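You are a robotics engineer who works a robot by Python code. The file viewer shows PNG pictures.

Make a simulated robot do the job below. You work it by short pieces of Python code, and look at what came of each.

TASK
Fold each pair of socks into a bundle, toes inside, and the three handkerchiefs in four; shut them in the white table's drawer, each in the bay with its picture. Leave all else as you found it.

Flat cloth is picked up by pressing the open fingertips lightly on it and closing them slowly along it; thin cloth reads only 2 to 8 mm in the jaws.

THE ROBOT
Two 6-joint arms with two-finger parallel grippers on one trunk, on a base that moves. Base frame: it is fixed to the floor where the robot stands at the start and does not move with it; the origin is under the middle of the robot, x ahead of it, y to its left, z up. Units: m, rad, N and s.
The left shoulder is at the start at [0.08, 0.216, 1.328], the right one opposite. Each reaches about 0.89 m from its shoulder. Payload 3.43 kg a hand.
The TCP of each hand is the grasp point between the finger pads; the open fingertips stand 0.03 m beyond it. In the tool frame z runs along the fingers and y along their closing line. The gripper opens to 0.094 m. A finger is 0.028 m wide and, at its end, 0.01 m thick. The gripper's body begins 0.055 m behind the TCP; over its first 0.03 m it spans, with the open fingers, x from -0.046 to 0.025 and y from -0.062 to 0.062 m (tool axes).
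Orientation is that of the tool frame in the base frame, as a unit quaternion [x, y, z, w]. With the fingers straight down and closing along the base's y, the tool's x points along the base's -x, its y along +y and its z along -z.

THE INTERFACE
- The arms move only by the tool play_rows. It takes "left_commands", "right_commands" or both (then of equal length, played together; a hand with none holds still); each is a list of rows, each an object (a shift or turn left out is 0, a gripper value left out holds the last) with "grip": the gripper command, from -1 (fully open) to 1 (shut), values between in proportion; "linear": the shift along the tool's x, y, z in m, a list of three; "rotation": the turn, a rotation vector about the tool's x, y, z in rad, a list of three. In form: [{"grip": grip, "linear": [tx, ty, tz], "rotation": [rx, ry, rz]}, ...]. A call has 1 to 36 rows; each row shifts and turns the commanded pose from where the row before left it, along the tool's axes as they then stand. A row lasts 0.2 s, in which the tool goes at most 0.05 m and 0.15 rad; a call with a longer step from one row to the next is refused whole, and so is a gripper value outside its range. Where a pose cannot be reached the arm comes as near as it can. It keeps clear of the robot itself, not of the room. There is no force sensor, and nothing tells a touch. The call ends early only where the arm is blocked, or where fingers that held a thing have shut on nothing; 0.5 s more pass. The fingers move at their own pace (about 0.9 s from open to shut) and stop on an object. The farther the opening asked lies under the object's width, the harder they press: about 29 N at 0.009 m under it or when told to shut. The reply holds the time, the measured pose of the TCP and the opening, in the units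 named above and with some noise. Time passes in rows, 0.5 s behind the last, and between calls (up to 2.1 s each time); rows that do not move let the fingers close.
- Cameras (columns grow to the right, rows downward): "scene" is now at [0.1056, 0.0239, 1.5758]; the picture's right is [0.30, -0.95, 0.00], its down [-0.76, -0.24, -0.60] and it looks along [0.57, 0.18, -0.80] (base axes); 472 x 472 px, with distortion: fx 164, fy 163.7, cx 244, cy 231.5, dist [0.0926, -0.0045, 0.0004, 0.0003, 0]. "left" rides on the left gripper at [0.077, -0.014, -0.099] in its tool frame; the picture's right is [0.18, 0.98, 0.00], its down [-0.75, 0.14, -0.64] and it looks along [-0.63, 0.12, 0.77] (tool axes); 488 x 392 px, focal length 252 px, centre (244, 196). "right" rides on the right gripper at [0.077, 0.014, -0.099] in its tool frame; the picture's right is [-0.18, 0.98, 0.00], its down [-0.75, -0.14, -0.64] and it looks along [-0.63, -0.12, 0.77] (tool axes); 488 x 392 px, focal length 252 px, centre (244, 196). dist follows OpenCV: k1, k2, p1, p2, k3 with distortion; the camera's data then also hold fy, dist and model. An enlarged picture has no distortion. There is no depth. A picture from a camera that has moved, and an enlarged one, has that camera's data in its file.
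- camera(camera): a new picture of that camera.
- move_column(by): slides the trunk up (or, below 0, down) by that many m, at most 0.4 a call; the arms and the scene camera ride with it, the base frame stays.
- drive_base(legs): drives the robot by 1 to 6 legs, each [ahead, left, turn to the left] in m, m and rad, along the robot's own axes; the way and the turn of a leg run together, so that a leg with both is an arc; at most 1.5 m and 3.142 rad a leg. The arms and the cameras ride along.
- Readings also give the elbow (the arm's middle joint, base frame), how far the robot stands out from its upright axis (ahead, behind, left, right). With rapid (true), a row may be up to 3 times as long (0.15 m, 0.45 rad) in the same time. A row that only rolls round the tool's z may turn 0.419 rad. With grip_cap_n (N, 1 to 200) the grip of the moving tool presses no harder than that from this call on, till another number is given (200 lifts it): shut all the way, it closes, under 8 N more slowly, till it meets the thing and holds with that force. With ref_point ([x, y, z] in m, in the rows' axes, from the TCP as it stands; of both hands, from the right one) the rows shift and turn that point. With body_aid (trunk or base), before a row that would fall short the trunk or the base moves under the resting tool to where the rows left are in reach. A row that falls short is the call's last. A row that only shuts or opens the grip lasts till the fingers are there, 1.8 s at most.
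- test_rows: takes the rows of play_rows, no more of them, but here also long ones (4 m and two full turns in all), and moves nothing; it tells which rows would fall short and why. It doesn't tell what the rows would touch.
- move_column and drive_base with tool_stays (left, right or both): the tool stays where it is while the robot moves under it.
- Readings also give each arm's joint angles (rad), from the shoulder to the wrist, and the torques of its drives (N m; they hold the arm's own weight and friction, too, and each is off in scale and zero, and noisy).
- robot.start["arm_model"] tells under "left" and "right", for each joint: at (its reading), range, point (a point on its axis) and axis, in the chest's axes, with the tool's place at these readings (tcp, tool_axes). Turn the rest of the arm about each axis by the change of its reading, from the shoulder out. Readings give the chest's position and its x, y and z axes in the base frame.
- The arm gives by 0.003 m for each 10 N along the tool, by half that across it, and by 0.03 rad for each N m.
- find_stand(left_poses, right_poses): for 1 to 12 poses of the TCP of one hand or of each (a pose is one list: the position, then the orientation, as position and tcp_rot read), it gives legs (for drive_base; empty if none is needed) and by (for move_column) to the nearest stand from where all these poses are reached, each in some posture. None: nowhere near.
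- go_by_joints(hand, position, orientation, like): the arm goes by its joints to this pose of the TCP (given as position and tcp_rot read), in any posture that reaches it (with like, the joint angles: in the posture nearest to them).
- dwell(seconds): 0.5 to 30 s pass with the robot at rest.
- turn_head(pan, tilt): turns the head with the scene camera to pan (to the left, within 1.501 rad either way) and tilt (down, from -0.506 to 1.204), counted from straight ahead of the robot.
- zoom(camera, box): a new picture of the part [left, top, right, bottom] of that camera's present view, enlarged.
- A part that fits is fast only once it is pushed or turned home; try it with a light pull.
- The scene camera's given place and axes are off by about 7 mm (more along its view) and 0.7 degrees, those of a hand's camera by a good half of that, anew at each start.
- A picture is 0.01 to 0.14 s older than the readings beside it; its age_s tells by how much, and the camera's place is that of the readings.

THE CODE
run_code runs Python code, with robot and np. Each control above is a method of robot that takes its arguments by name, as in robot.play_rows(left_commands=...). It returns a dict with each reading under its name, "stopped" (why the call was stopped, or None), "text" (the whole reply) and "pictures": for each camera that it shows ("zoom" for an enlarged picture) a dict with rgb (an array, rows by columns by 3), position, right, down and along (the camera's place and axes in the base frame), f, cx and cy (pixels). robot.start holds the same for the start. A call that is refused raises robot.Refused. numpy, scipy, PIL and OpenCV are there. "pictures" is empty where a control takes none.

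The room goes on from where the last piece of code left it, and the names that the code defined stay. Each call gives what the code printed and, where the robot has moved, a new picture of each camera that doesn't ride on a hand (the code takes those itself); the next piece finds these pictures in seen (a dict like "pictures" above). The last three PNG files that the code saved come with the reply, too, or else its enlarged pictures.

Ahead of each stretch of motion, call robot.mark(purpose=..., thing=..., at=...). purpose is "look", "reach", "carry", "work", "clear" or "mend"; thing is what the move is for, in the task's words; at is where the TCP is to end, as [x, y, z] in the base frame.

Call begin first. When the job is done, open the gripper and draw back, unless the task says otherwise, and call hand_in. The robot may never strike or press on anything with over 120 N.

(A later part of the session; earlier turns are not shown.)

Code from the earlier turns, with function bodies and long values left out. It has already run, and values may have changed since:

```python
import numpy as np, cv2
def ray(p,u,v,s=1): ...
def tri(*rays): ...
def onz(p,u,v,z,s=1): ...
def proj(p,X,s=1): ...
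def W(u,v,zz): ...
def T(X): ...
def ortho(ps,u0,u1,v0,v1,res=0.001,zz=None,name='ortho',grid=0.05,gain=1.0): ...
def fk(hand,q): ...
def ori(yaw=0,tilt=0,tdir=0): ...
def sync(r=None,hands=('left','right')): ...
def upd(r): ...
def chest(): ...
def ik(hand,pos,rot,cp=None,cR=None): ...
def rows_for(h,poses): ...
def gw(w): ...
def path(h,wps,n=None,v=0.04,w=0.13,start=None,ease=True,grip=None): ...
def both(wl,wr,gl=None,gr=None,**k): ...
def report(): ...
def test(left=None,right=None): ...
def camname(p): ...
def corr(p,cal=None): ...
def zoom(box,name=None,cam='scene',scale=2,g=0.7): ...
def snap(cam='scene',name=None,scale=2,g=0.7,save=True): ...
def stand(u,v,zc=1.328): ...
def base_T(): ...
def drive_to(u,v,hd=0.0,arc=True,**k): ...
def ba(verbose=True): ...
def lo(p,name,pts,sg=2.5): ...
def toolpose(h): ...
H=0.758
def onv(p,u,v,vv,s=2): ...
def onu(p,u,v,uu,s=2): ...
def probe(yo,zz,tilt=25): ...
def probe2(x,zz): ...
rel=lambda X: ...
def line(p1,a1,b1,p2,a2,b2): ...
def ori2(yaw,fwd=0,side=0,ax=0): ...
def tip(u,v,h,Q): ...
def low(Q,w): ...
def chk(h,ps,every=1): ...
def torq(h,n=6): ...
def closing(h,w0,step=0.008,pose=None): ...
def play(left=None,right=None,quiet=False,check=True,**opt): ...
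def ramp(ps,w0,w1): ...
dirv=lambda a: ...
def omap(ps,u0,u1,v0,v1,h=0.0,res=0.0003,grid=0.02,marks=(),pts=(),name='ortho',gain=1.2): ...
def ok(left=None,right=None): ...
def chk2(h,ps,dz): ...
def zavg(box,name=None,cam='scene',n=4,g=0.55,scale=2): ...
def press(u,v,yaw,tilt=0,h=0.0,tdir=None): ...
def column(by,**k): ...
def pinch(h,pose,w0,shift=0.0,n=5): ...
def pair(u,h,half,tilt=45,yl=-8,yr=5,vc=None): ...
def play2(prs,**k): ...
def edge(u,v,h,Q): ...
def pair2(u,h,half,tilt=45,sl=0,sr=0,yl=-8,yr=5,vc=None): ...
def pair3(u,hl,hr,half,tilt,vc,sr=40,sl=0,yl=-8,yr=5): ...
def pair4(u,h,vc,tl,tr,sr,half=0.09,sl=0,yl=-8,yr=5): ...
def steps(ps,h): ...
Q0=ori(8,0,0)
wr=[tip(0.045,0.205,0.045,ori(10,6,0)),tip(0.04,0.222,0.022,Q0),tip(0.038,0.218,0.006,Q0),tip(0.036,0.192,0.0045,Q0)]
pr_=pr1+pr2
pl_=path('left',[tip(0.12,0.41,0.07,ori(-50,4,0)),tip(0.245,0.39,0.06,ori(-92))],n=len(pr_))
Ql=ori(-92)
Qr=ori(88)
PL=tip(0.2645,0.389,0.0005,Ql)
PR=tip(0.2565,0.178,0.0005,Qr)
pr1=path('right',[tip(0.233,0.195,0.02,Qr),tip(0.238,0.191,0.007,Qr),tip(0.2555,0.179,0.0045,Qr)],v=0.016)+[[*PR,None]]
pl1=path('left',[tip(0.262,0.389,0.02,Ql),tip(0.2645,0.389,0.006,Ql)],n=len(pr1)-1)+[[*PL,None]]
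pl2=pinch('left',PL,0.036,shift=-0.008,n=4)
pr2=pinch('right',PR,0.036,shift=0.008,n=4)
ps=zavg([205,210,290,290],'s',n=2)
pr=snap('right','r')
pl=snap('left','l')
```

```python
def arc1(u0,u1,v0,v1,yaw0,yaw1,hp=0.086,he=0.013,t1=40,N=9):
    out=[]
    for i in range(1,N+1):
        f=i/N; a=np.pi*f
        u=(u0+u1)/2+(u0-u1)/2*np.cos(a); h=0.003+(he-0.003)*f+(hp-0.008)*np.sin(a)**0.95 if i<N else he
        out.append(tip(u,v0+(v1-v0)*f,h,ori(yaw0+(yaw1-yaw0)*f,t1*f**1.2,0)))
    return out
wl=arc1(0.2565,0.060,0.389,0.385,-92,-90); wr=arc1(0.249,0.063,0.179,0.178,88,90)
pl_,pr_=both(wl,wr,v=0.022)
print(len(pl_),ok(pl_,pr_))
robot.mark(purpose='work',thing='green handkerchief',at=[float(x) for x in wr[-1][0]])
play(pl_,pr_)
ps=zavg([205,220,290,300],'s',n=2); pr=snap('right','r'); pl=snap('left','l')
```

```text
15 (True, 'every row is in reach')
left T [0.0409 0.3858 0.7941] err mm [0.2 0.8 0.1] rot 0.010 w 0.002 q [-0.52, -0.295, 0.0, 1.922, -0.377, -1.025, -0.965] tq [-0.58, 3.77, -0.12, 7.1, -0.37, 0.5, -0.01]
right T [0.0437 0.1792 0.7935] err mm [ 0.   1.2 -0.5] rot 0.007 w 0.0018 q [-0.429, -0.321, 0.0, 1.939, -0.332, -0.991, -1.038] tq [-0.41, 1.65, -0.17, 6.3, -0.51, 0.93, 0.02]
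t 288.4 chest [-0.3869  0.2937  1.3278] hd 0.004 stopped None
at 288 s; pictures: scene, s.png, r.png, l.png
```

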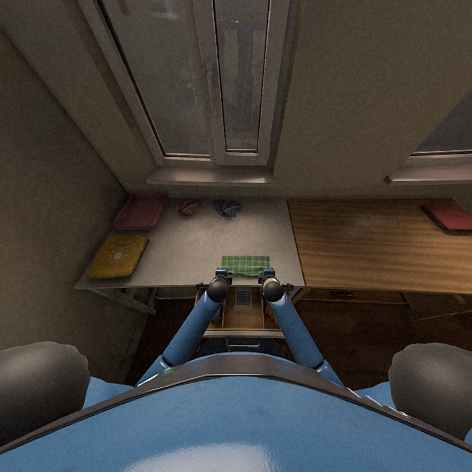

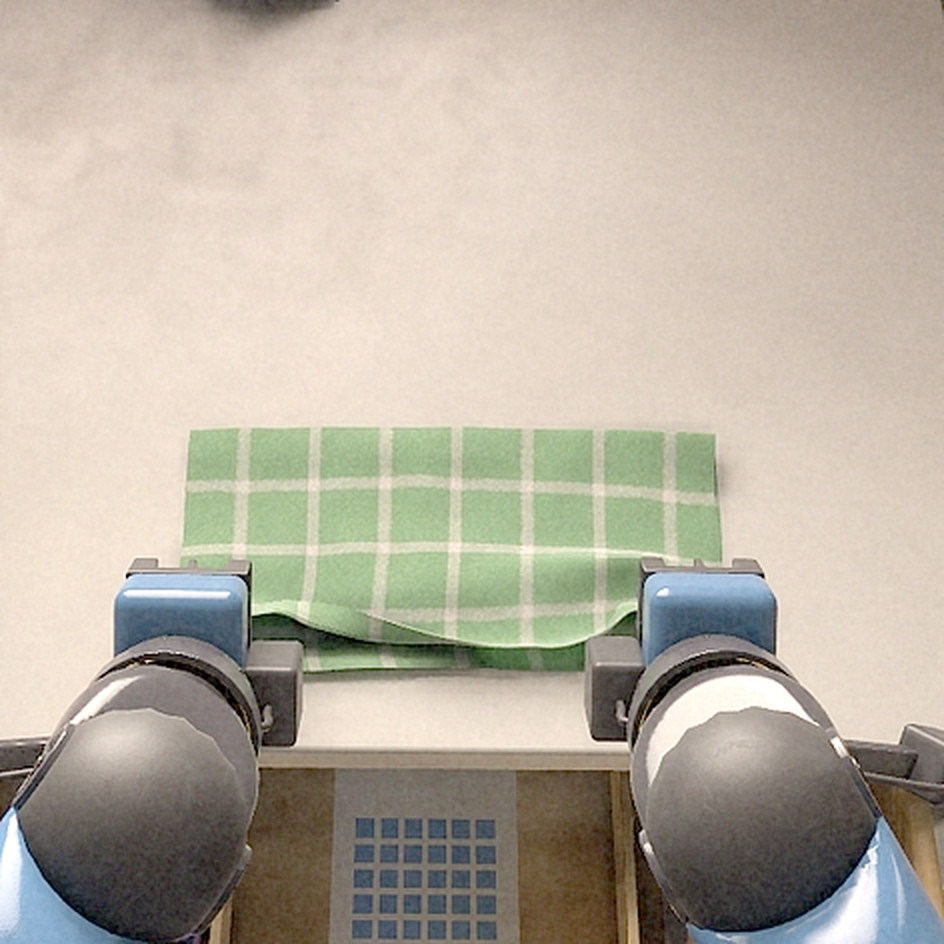

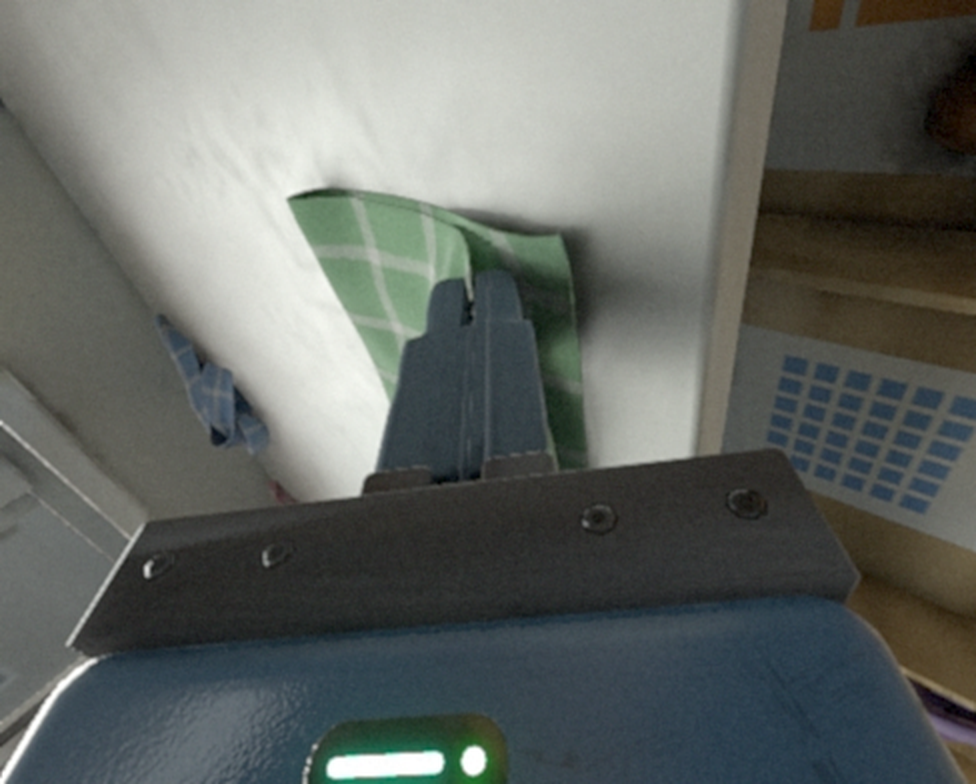

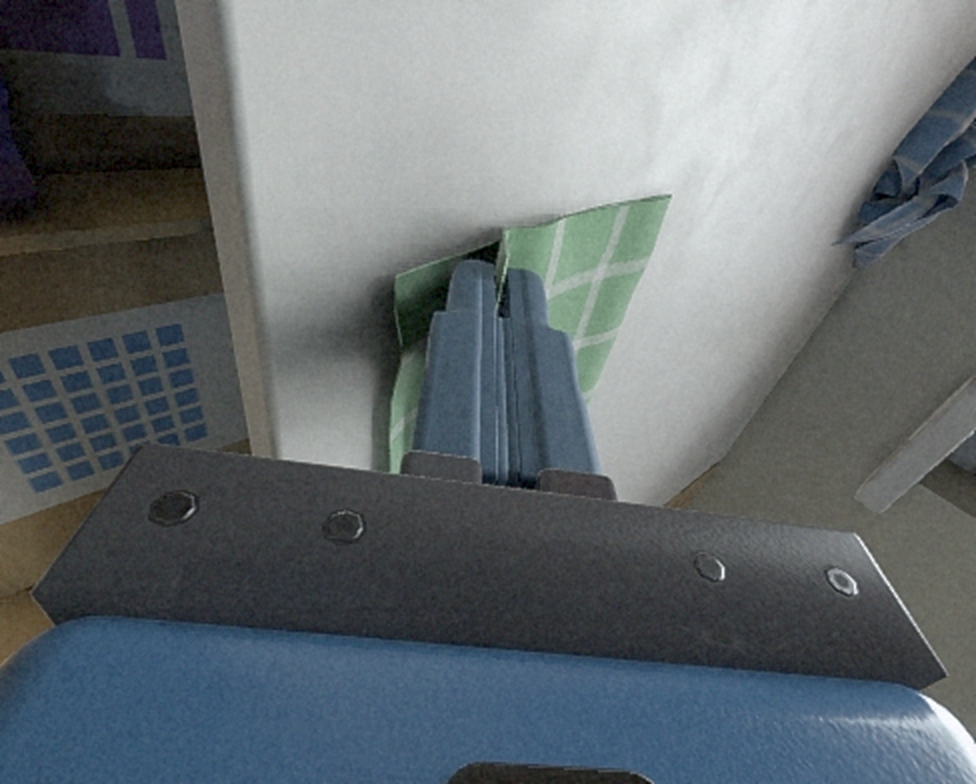

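```python
def rel1(u,v,yaw):
    s=[(0,0.017,33,0.03),(0,0.016,26,None),(0.001,0.012,18,None),(0.0,0.0085,10,None),(-0.012,0.007,5,None),(-0.028,0.0065,4,None),(-0.04,0.0065,4,None),(-0.046,0.018,4,None)]
    return [[*tip(u+du,v,h,ori(yaw,t,0)),None if w is None else gw(w)] for du,h,t,w in s]
pl1=rel1(0.060,0.385,-90); pr1=rel1(0.063,0.178,90)
pl2=path('left',[tip(0.02,0.41,0.045,ori(-78,5,0)),tip(0.06,0.455,0.065,ori(-45,5,0))],n=7,start=pl1[-1][:2])
pr2=path('right',[tip(0.022,0.155,0.045,ori(78,5,0)),tip(0.06,0.11,0.065,ori(45,5,0))],n=7,start=pr1[-1][:2])
print(steps(pl1+pl2,'left'),steps(pr1+pr2,'right'),ok(pl1+pl2,pr1+pr2))
robot.mark(purpose='clear',thing='green handkerchief',at=[float(x) for x in pr2[-1][0]])
play(pl1+pl2,pr1+pr2)
ps=zavg([205,230,290,300],'s',n=2); pr=snap('right','r'); pl=snap('left','l')
```

```text
(np.float64(0.022330710581120915), 0.13962634015954642) (np.float64(0.021459303123669022), 0.1396263401595464) (True, 'every row is in reach')
left T [0.0578 0.4557 0.8529] err mm [0.4 0.7 0. ] rot 0.007 w 0.03 q [-0.155, 0.026, 0.0, 1.95, -0.009, -1.892, -0.642] tq [-1.27, 8.46, -0.05, 6.71, -0.16, 0.13, 0.01]
right T [0.0563 0.1102 0.8528] err mm [-1.1  0.2 -0.1] rot 0.006 w 0.0298 q [-0.087, 0.007, 0.0, 1.97, -0.007, -1.888, -0.691] tq [-0.9, 6.19, -0.17, 5.5, -0.16, 0.3, -0.03]
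t 291.8 chest [-0.3872  0.2937  1.3277] hd 0.004 stopped None
at 292 s; pictures: scene, s.png, r.png, l.png
```

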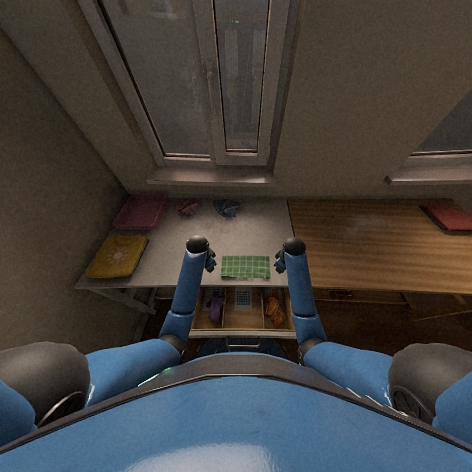

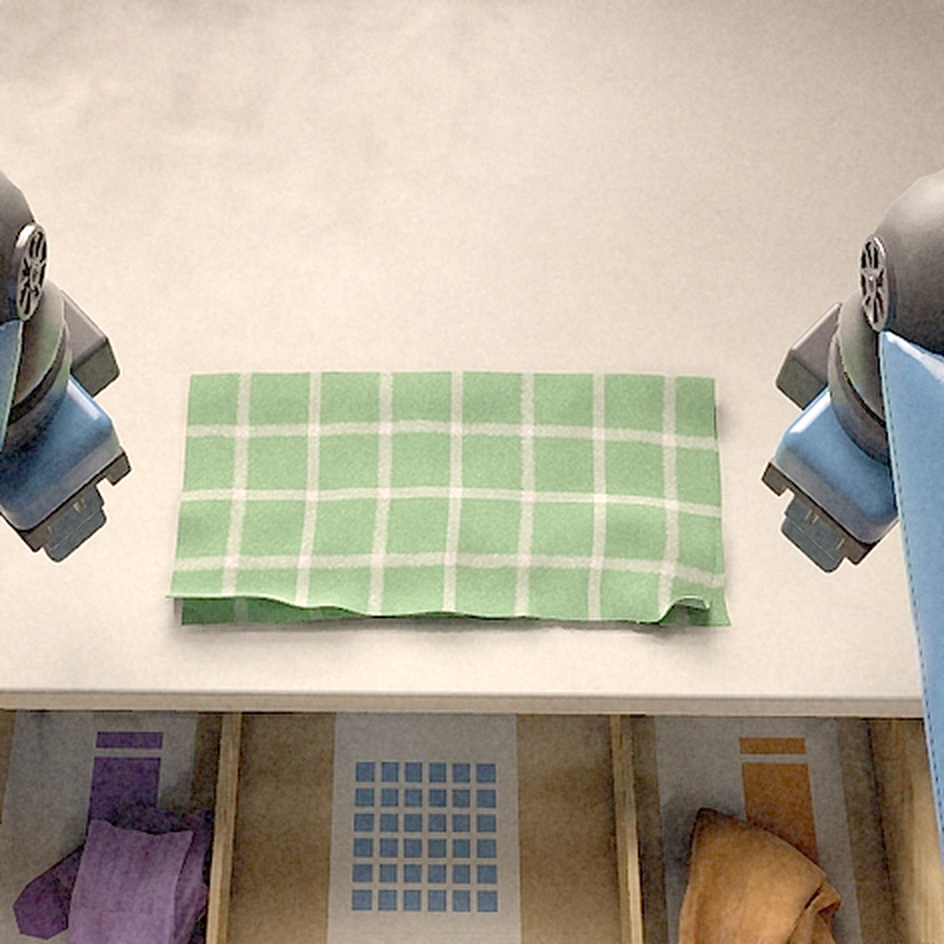

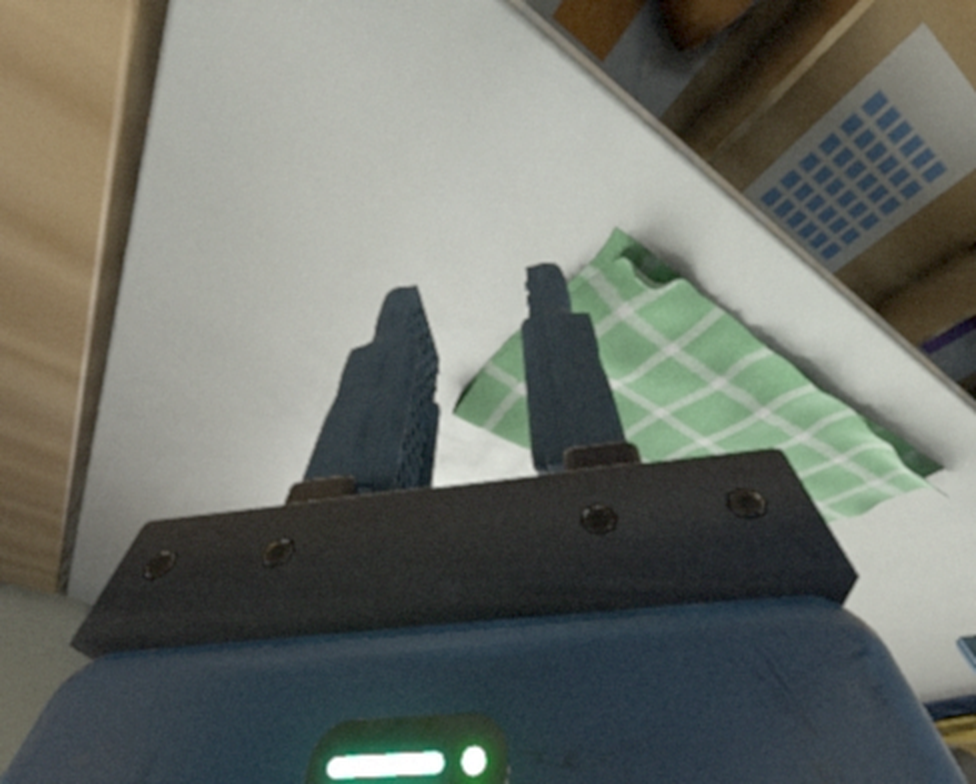

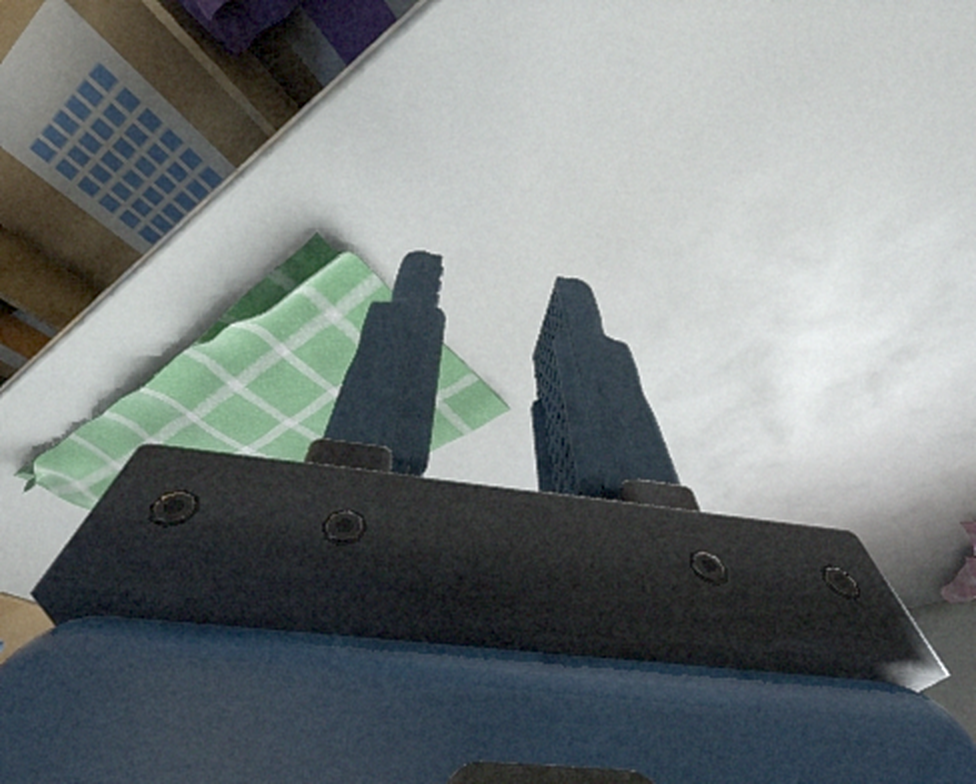

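```python
for nm,xy in dict(FL=(191,374),FR=(714,378),NLlow=(183,624),NRlow=(731,626),Lm=(182,495),Rm=(721,510),Cf=(457,372),Cn=(449,612)).items():
    print(nm,T(onz(ps,*xy,H+0.003,2))[:2].round(3))
def tr(*a):
    x,e=tri(*[ray(p,x,y,2) for p,x,y in a]); return T(x).round(3),round(max(e),4)
print('top NL',tr((ps,166,596),(pl,350,251)),tr((ps,166,596),(pr,948,495)))
print('low NL',tr((ps,183,624),(pl,317,233)))
print('low NR',tr((ps,731,626),(pr,617,228)))
print('FR',tr((ps,714,378),(pr,455,412)),'FL',tr((ps,191,374),(pl,509,408)))
chk('left',[tip(0.095,0.17,0.0,ori(0)),tip(0.095,0.28,0.085,ori(0,17,-90)),tip(0.095,0.375,0.015,ori(0,40,-90))])
chk('right',[tip(0.095,0.395,0.0,ori(0)),tip(0.095,0.28,0.085,ori(0,17,90)),tip(0.095,0.185,0.015,ori(0,40,90))])
f=omap([ps],0.0,0.2,0.12,0.44,h=0.003,res=0.00035)
```

```text
FL [0.155 0.406]
FR [0.156 0.148]
NLlow [0.028 0.399]
NRlow [0.03  0.151]
Lm [0.091 0.405]
Rm [0.086 0.151]
Cf [0.158 0.275]
Cn [0.035 0.279]
top NL (array([0.04 , 0.407, 0.765]), 0.0003) (array([0.036, 0.406, 0.773]), 0.0008)
low NL (array([0.03 , 0.399, 0.758]), 0.0002)
low NR (array([0.03 , 0.151, 0.761]), 0.0002)
FR (array([0.15 , 0.151, 0.769]), 0.0014) FL (array([0.156, 0.406, 0.758]), 0.0005)
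0 [0.095 0.17  0.788] [-0.7   0.51  1.06  0.   -1.57  0.7 ] 0.624 el [-0.15  0.37  1.03]
1 [0.095 0.289 0.872] [-0.38  0.25  1.7   0.28 -1.82  0.47] 0.506 el [-0.19  0.46  0.99]
2 [0.095 0.394 0.796] [ 0.04  0.13  1.49  0.7  -1.64  0.  ] 0.551 el [-0.22  0.51  0.97]
0 [0.095 0.395 0.788] [-0.66  0.45  1.15 -0.   -1.61 -0.67] 0.611 el [-0.16  0.2   1.02]
1 [0.095 0.271 0.872] [-0.32  0.22  1.74 -0.29 -1.85 -0.42] 0.496 el [-0.2   0.11  0.98]
2 [0.095 0.166 0.796] [ 0.11  0.13  1.49 -0.7  -1.68  0.05] 0.551 el [-0.22  0.07  0.97]
at 292 s; pictures: ortho.png
```

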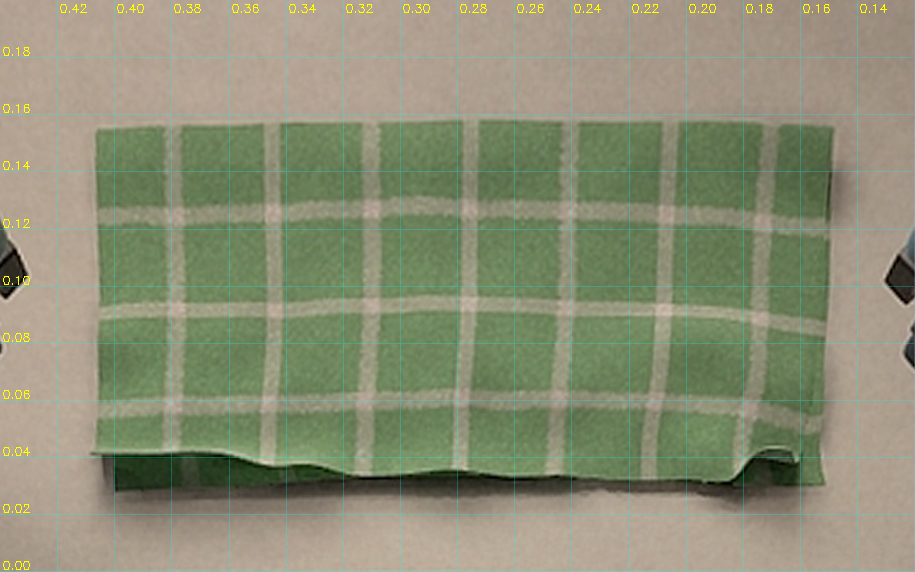

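```python
sync()
Q=ori(0,2,90)
PL=tip(0.092,0.166,0.001,Q)
pl1=path('left',[tip(0.085,0.36,0.07,ori(-20,3,0)),tip(0.092,0.19,0.05,Q),tip(0.092,0.167,0.02,Q),tip(0.092,0.166,0.006,Q)],v=0.035,grip=gw(0.038))+[[*PL,None]]
pr1=path('right',[tip(0.07,0.01,0.07,ori(0))],n=8,grip=gw(0.04))
pl2=pinch('left',PL,0.038,shift=0.0,n=4)
print(len(pl1),ok(pl1+pl2,pr1))
robot.mark(purpose='reach',thing='green handkerchief',at=[float(x) for x in PL[0]])
play(pl1+pl2,pr1)
ps=zavg([205,230,290,300],'s',n=2); pl=snap('left','l'); pr=snap('right','r')
```

```text
12 (True, 'every row is in reach')
left T [0.0921 0.1638 0.7912] err mm [ 0.1 -1.1  2.2] rot 0.005 w 0.0056 q [-0.728, 0.532, 0.0, 1.035, -0.028, -1.587, 0.728] tq [-1.21, 15.43, -0.06, 5.08, 0.13, 0.05, 0.06]
right T [0.0707 0.0104 0.8581] err mm [0.7 0.4 0.1] rot 0.004 w 0.0398 q [0.182, 0.112, 0.0, 1.864, -0.002, -1.977, -0.183] tq [-0.13, 8.65, -0.1, 5.28, 0.02, 0.08, 0.04]
t 301.3 chest [-0.3873  0.2939  1.3278] hd 0.004 stopped None
at 301 s; pictures: scene, s.png, l.png, r.png
```

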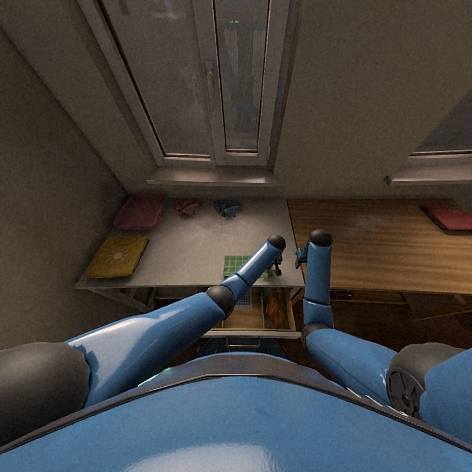

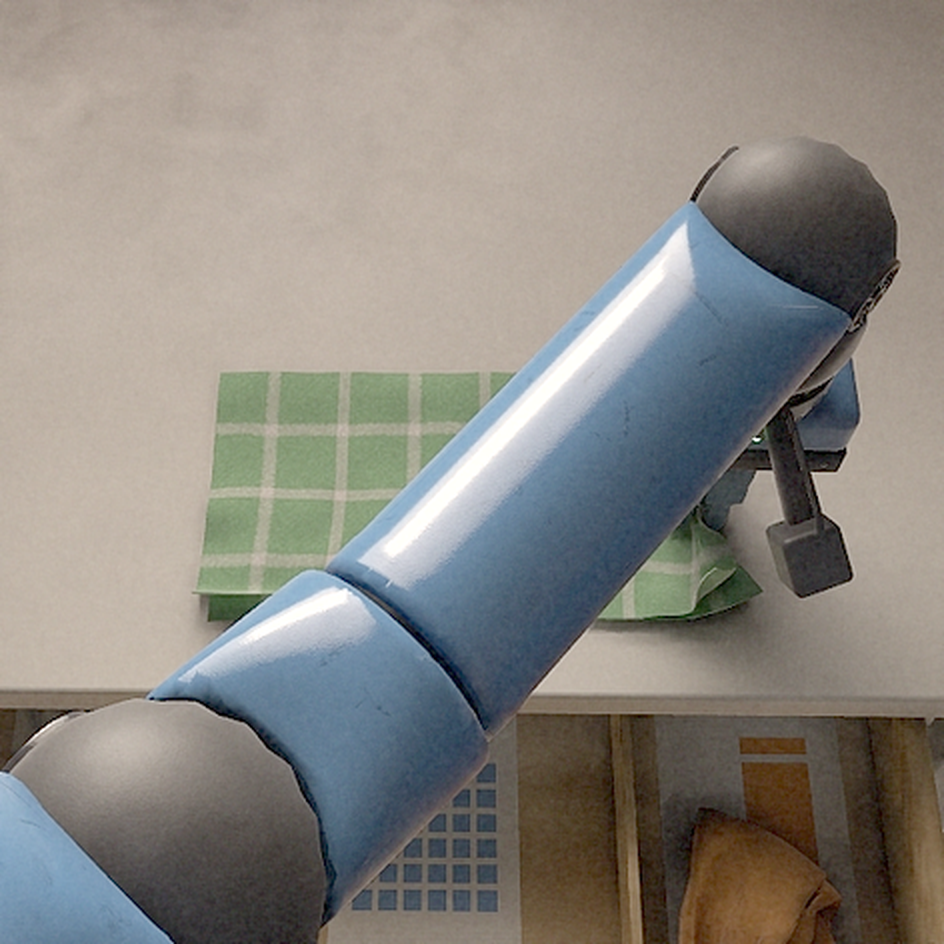

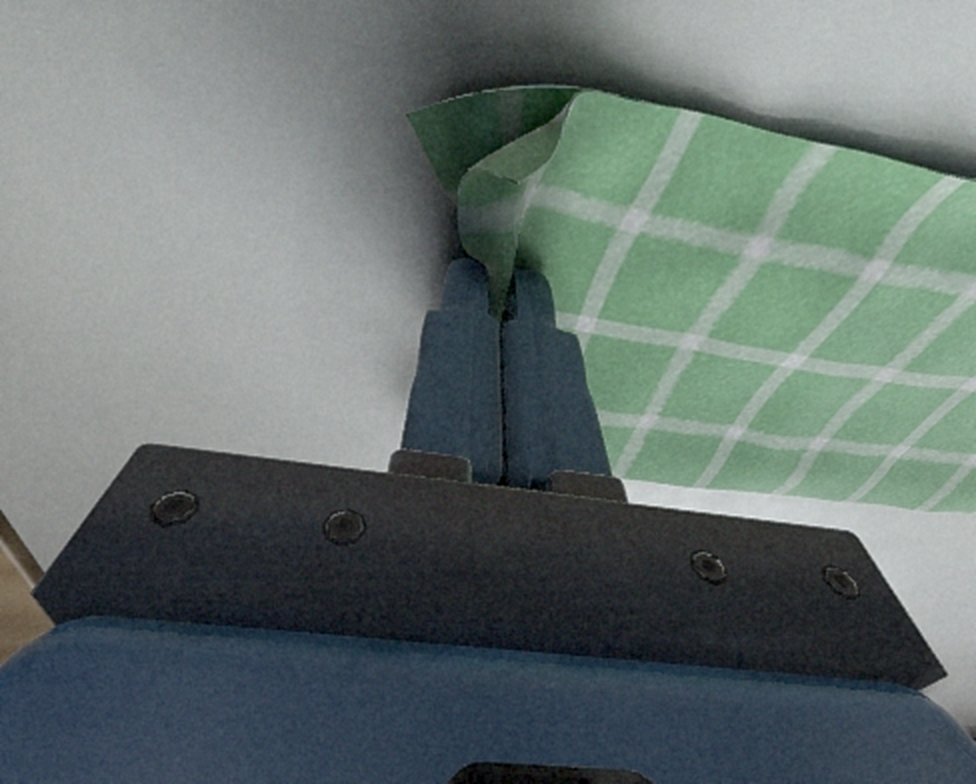

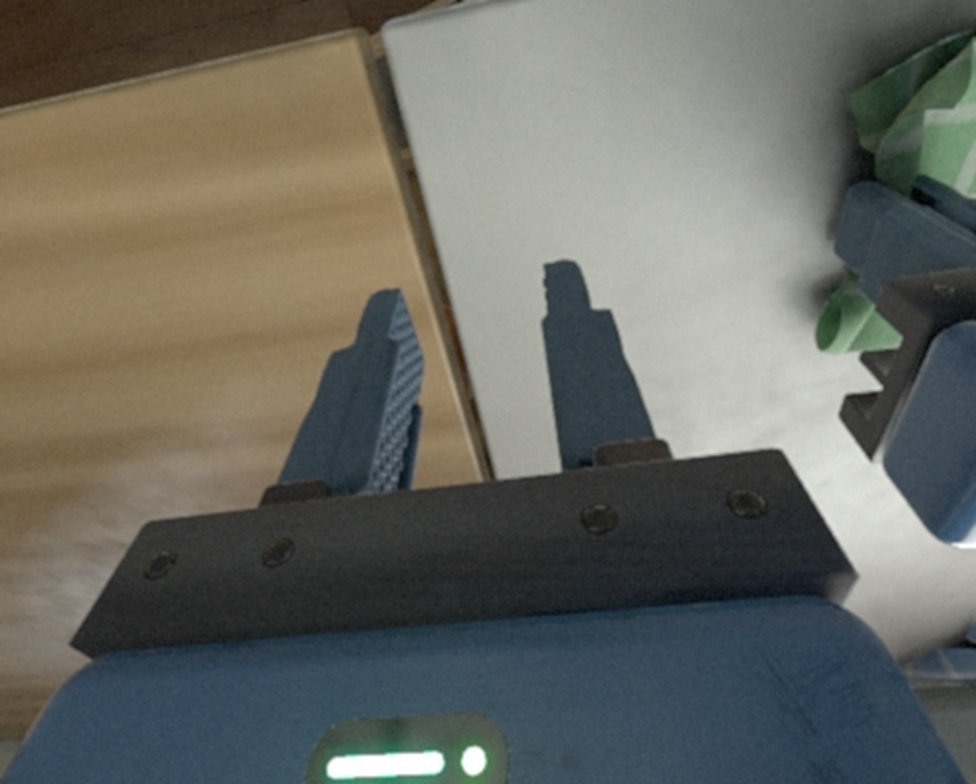

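```python
for nm,xy in dict(FL=(220,372),NLlow=(209,620),Lm=(209,494)).items():
    print(nm,T(onz(ps,*xy,H+0.003,2))[:2].round(3))
for xy in [(588,324),(692,343),(797,361)]: print(T(onz(pl,*xy,H+0.004,2)).round(3))
def arc2(u0,u1,v0,v1,sgn,hp=0.083,he=0.016,t1=40,N=10,yaw0=0,yaw1=0,t0=-2):
    """sgn=+1: folding toward +v"""
    out=[]
    for i in range(1,N+1):
        f=i/N; a=np.pi*f
        v=(v0+v1)/2+(v0-v1)/2*np.cos(a); h=0.003+(he-0.003)*f+(hp-0.009)*max(np.sin(a),0)**0.95
        fw=10*np.sin(a)
        out.append(tip(u0+(u1-u0)*f,v,h,ori(0,t0+(t1-t0)*f**1.2,-90*sgn)*ori(0).inv()*ori(yaw0+(yaw1-yaw0)*f,fw,0)))
    return out
A=arc2(0.092,0.093,0.164,0.362,1)
p1=path('left',A[:5],v=0.022)
print(ok(p1))
robot.mark(purpose='work',thing='green handkerchief',at=[float(x) for x in A[-1][0]])
play(p1)
ps=zavg([205,230,290,300],'s',n=2); pl=snap('left','l'); pr=snap('right','r')
```

```text
FL [0.156 0.392]
NLlow [0.03  0.388]
Lm [0.092 0.392]
[0.091 0.194 0.762]
[0.092 0.227 0.762]
[0.093 0.263 0.762]
(True, 'every row is in reach')
left T [0.0864 0.2706 0.8704] err mm [-0.9 -0.6  0.5] rot 0.006 w 0.005 q [-0.478, 0.161, 0.0, 1.806, 0.161, -1.676, 0.541] tq [-1.25, 12.39, -0.05, 6.47, 0.05, 0.23, 0.12]
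right T [0.0709 0.0103 0.8579] err mm [ 0.9  0.3 -0.1] rot 0.004 w 0.0398 q [0.182, 0.112, 0.0, 1.866, -0.002, -1.979, -0.183] tq [-0.31, 8.4, -0.12, 5.23, -0.06, 0.12, 0.01]
t 303.4 chest [-0.3869  0.2936  1.3277] hd 0.004 stopped None
at 303 s; pictures: scene, s.png, l.png, r.png
```

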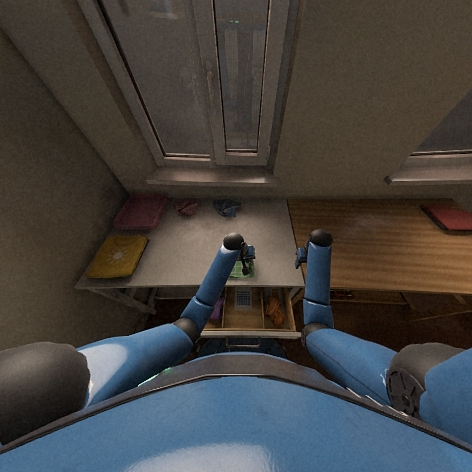

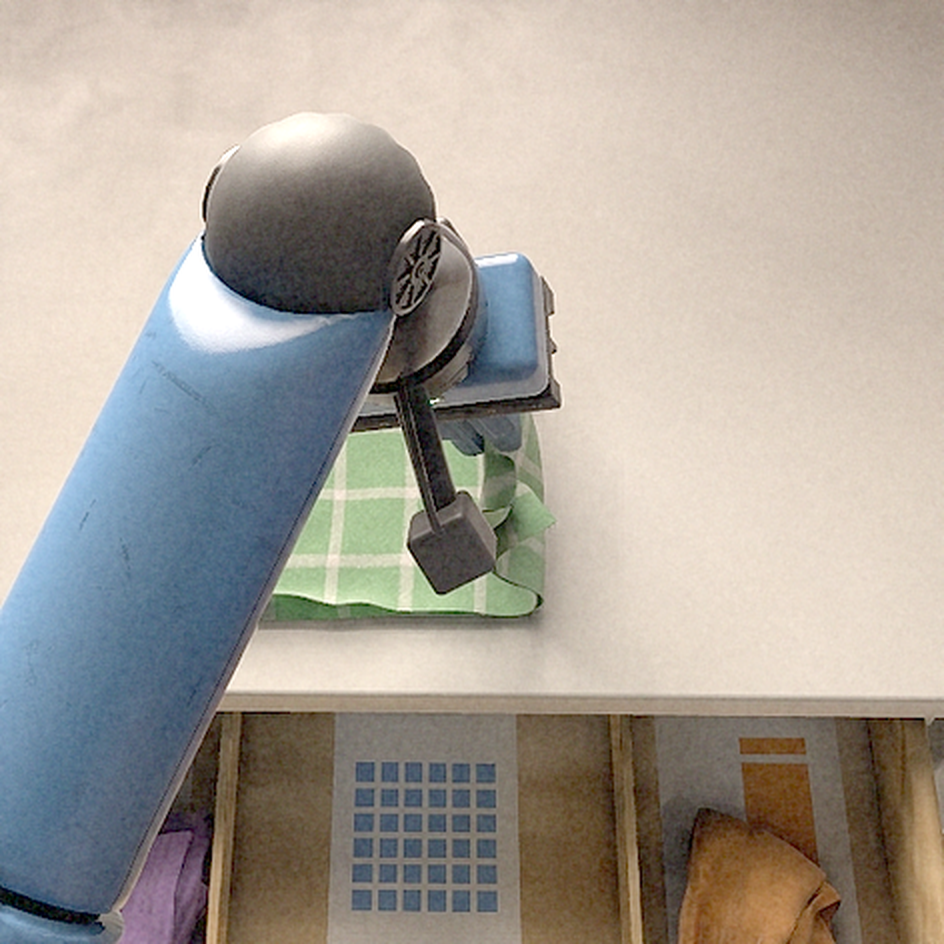

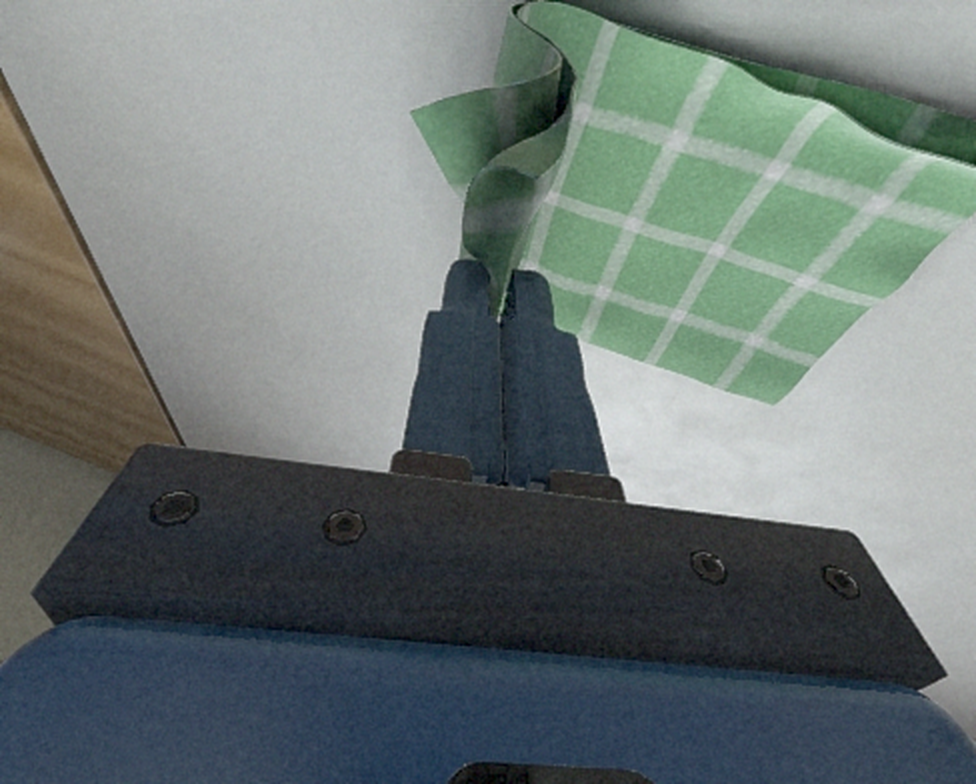

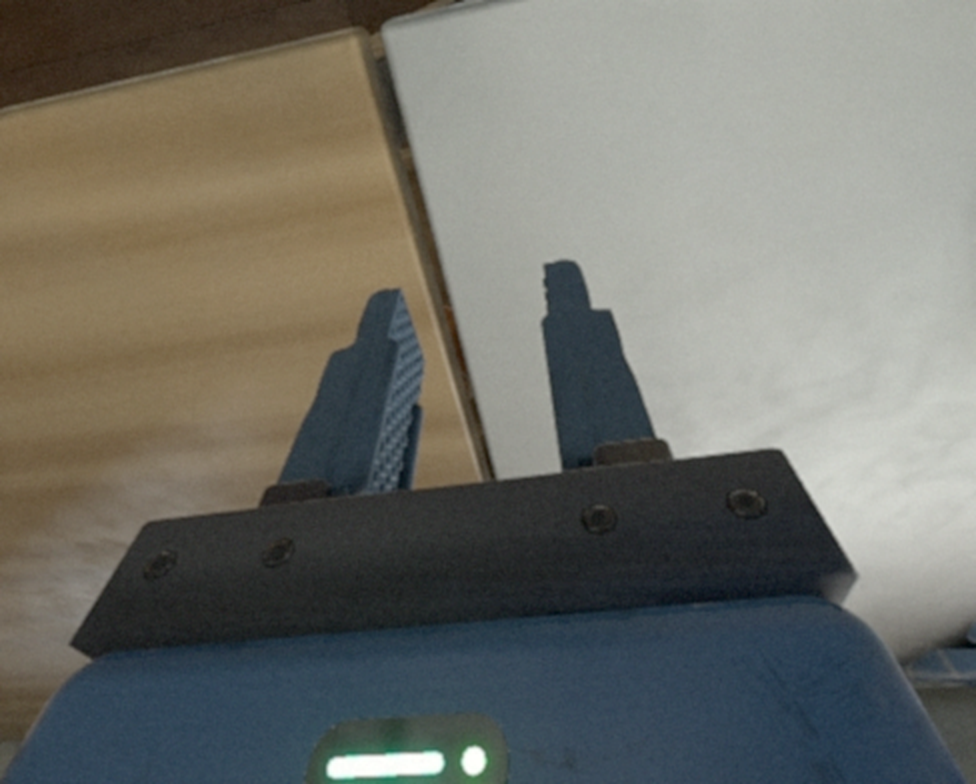

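```python
p1=path('left',A[5:],v=0.022)
robot.mark(purpose='work',thing='green handkerchief',at=[float(x) for x in A[-1][0]])
play(p1)
ps=zavg([205,230,290,300],'s',n=2); pl=snap('left','l')
```

```text
left T [0.0928 0.3818 0.7973] err mm [-0.2  0.5  0.3] rot 0.011 w 0.005 q [0.005, 0.119, 0.0, 1.513, 0.698, -1.614, 0.03] tq [-0.91, 11.14, -0.04, 6.16, 0.63, -0.09, 0.02]
right T [0.071  0.0103 0.8579] err mm [ 1.   0.3 -0.1] rot 0.004 w 0.0398 q [0.182, 0.112, 0.0, 1.866, -0.002, -1.977, -0.183] tq [0.17, 8.71, -0.15, 4.78, -0.07, 0.09, 0.03]
t 305.5 chest [-0.3869  0.2937  1.3278] hd 0.004 stopped None
at 306 s; pictures: scene, s.png, l.png
```

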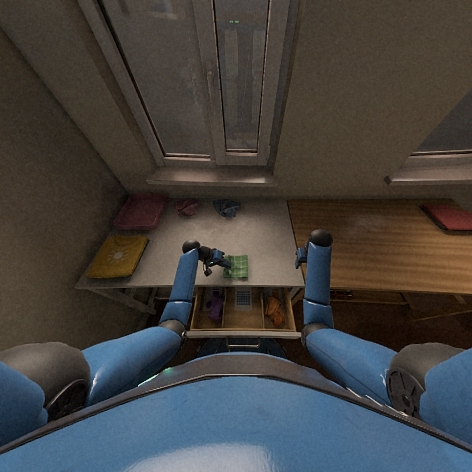

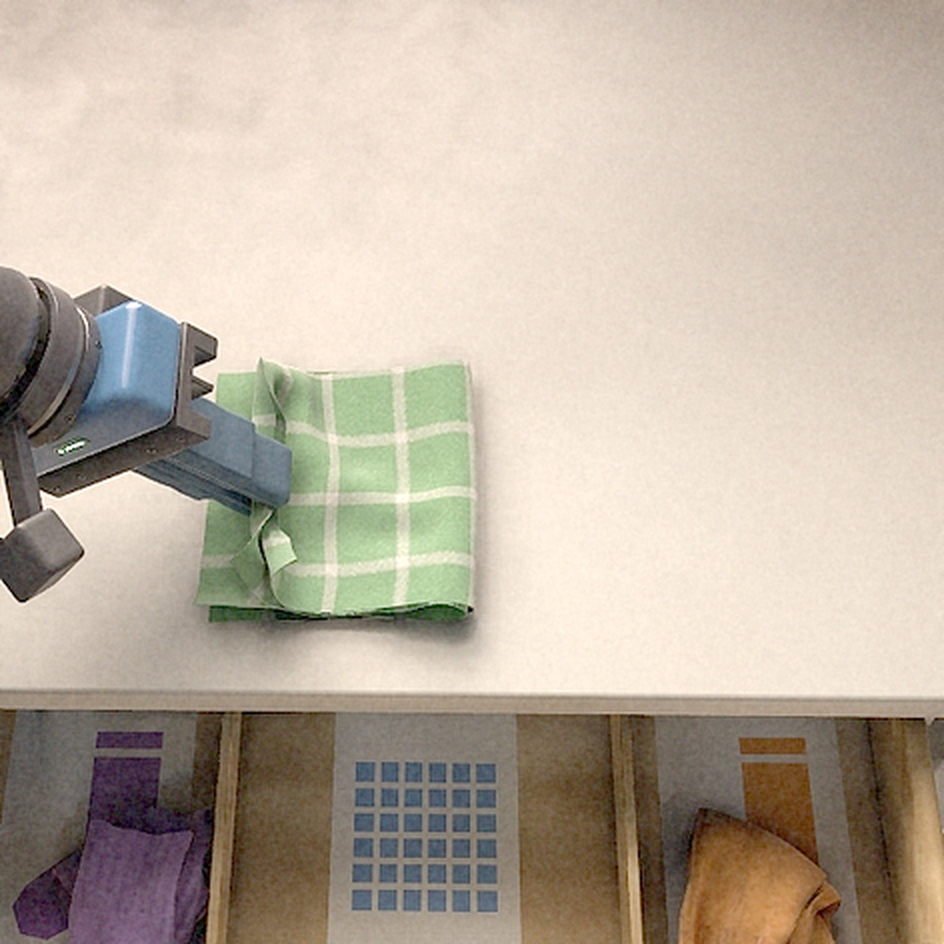

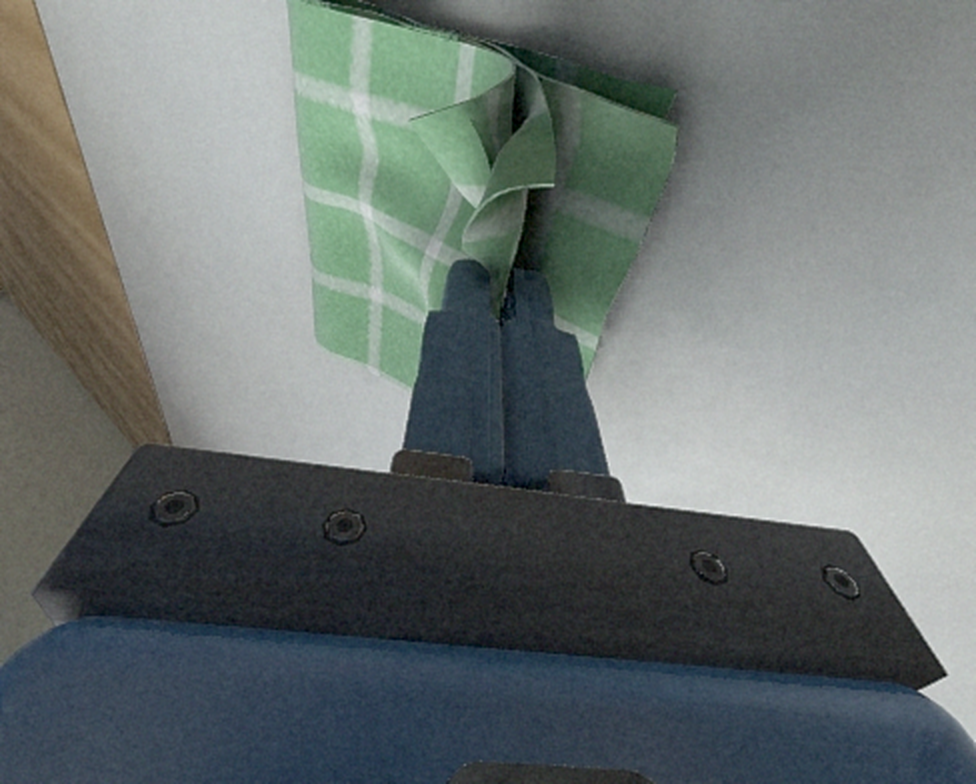

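```python
def rel2(u,v,sgn,yaw=0,h0=0.0):
    s=[(0,0.019,33,0.034),(0,0.019,26,None),(-0.002,0.015,18,None),(-0.003,0.011,10,None),(0.008,0.0085,5,None),(0.025,0.008,3,None),(0.042,0.008,3,None),(0.05,0.02,3,None)]
    return [[*tip(u,v+sgn*dv,h+h0,ori(yaw,t,-90*sgn)),None if w is None else gw(w)] for dv,h,t,w in s]
p1=rel2(0.093,0.362,1)
p1+=path('left',[tip(0.085,0.425,0.045,ori(0,3,0))],n=2,start=p1[-1][:2])
print(steps(p1,'left'))
robot.mark(purpose='clear',thing='green handkerchief',at=[float(x) for x in p1[-1][0]])
play(p1)
ps=zavg([210,240,260,290],'s',n=3); pl=snap('left','l')
```

```text
(np.float64(0.016999999999999942), 0.13962634015954642)
left T [0.083  0.4247 0.8331] err mm [-0.5 -0.3  0.1] rot 0.007 w 0.034 q [-0.227, 0.106, 0.0, 1.789, -0.016, -1.84, 0.213] tq [-1.01, 10.99, -0.04, 6.65, -0.14, -0.02, 0.1]
right T [0.0712 0.0104 0.8577] err mm [ 1.2  0.4 -0.3] rot 0.006 w 0.0398 q [0.182, 0.112, 0.0, 1.864, -0.002, -1.979, -0.183] tq [-0.48, 8.41, 0.04, 5.22, -0.06, 0.13, 0.01]
t 308.2 chest [-0.3865  0.2937  1.3277] hd 0.004 stopped None
at 308 s; pictures: scene, s.png, l.png
```

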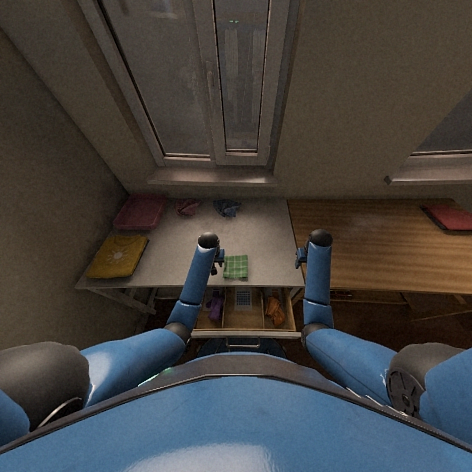

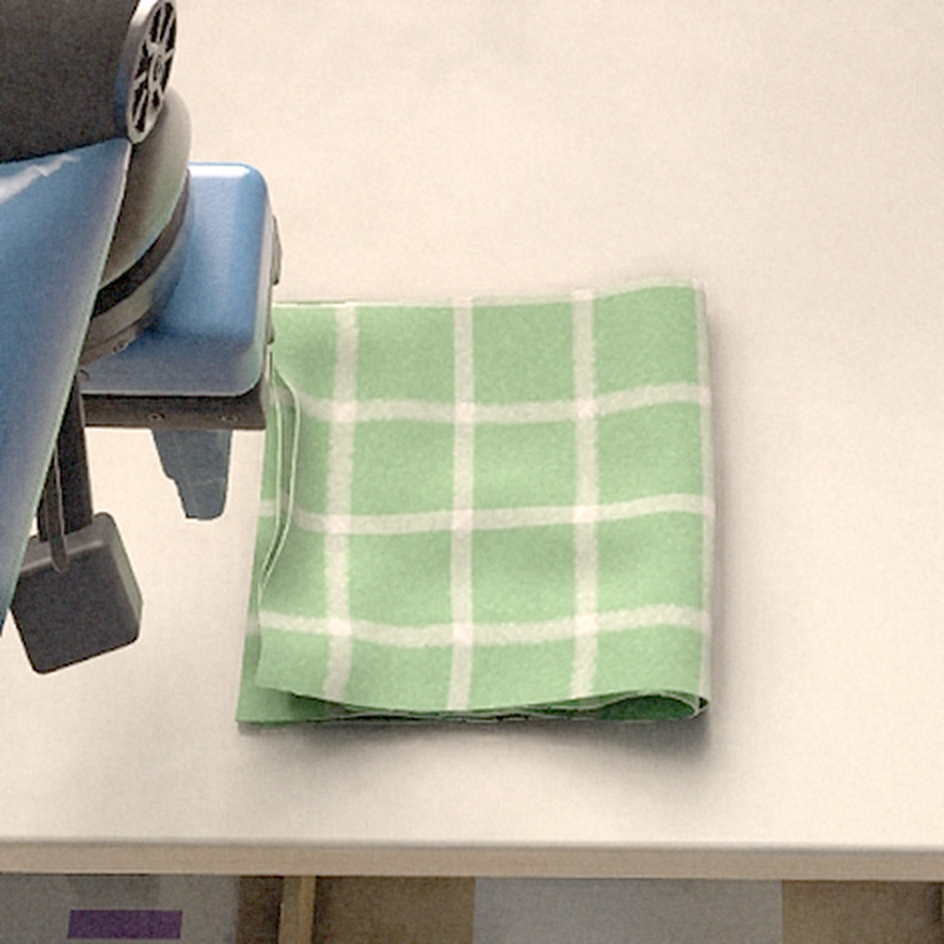

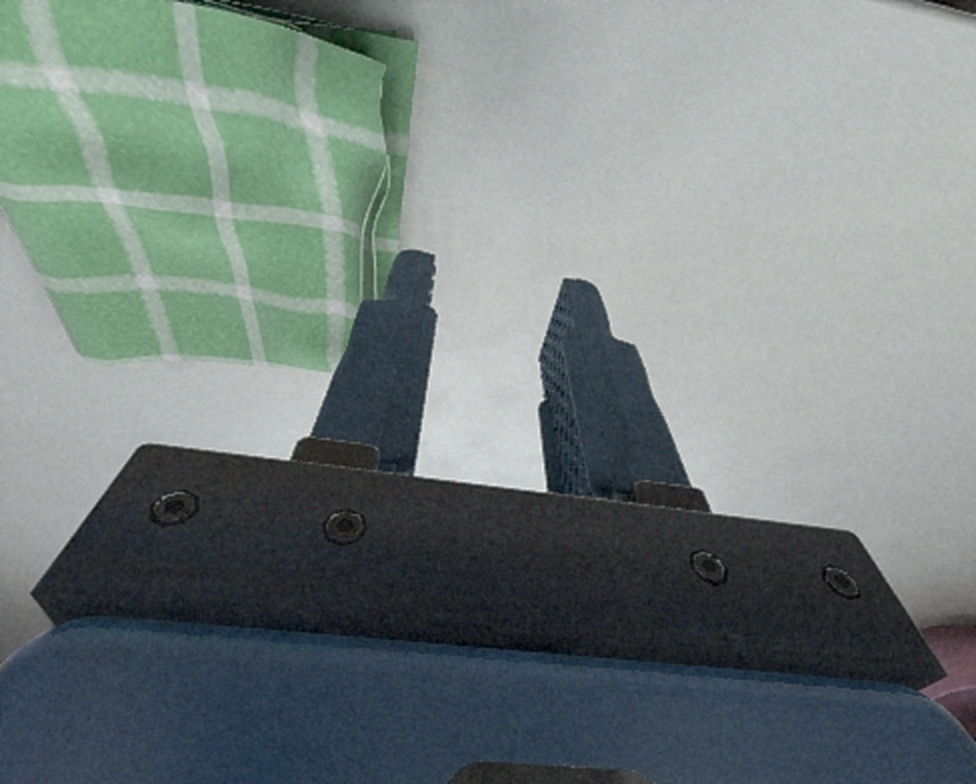

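```python
for nm,xy in dict(spF=(706,283),spN=(710,708),spM=(714,505),NL=(237,720),NLtop=(256,684)).items():
    print(nm,T(onz(ps,*xy,H+0.008,2))[:2].round(3))
print('spine mid',tr((ps,705,505),(pl,2,190)),'stripe',tr((ps,586,514),(pl,104,195)),tr((ps,461,519),(pl,222,209)),tr((ps,337,523),(pl,333,221)))
z=zavg([110,0,230,100],'l',cam='left',n=4,g=0.7)
z2=zavg([218,270,238,286],'s',n=4)
```

```text
spF [0.16  0.268]
spN [0.033 0.267]
spM [0.091 0.266]
NL [0.029 0.393]
NLtop [0.038 0.389]
spine mid (array([0.093, 0.268, 0.764]), 0.0013) stripe (array([0.089, 0.301, 0.766]), 0.0006) (array([0.088, 0.336, 0.763]), 0.0005) (array([0.088, 0.371, 0.759]), 0.0001)
at 308 s; pictures: l.png, s.png
```

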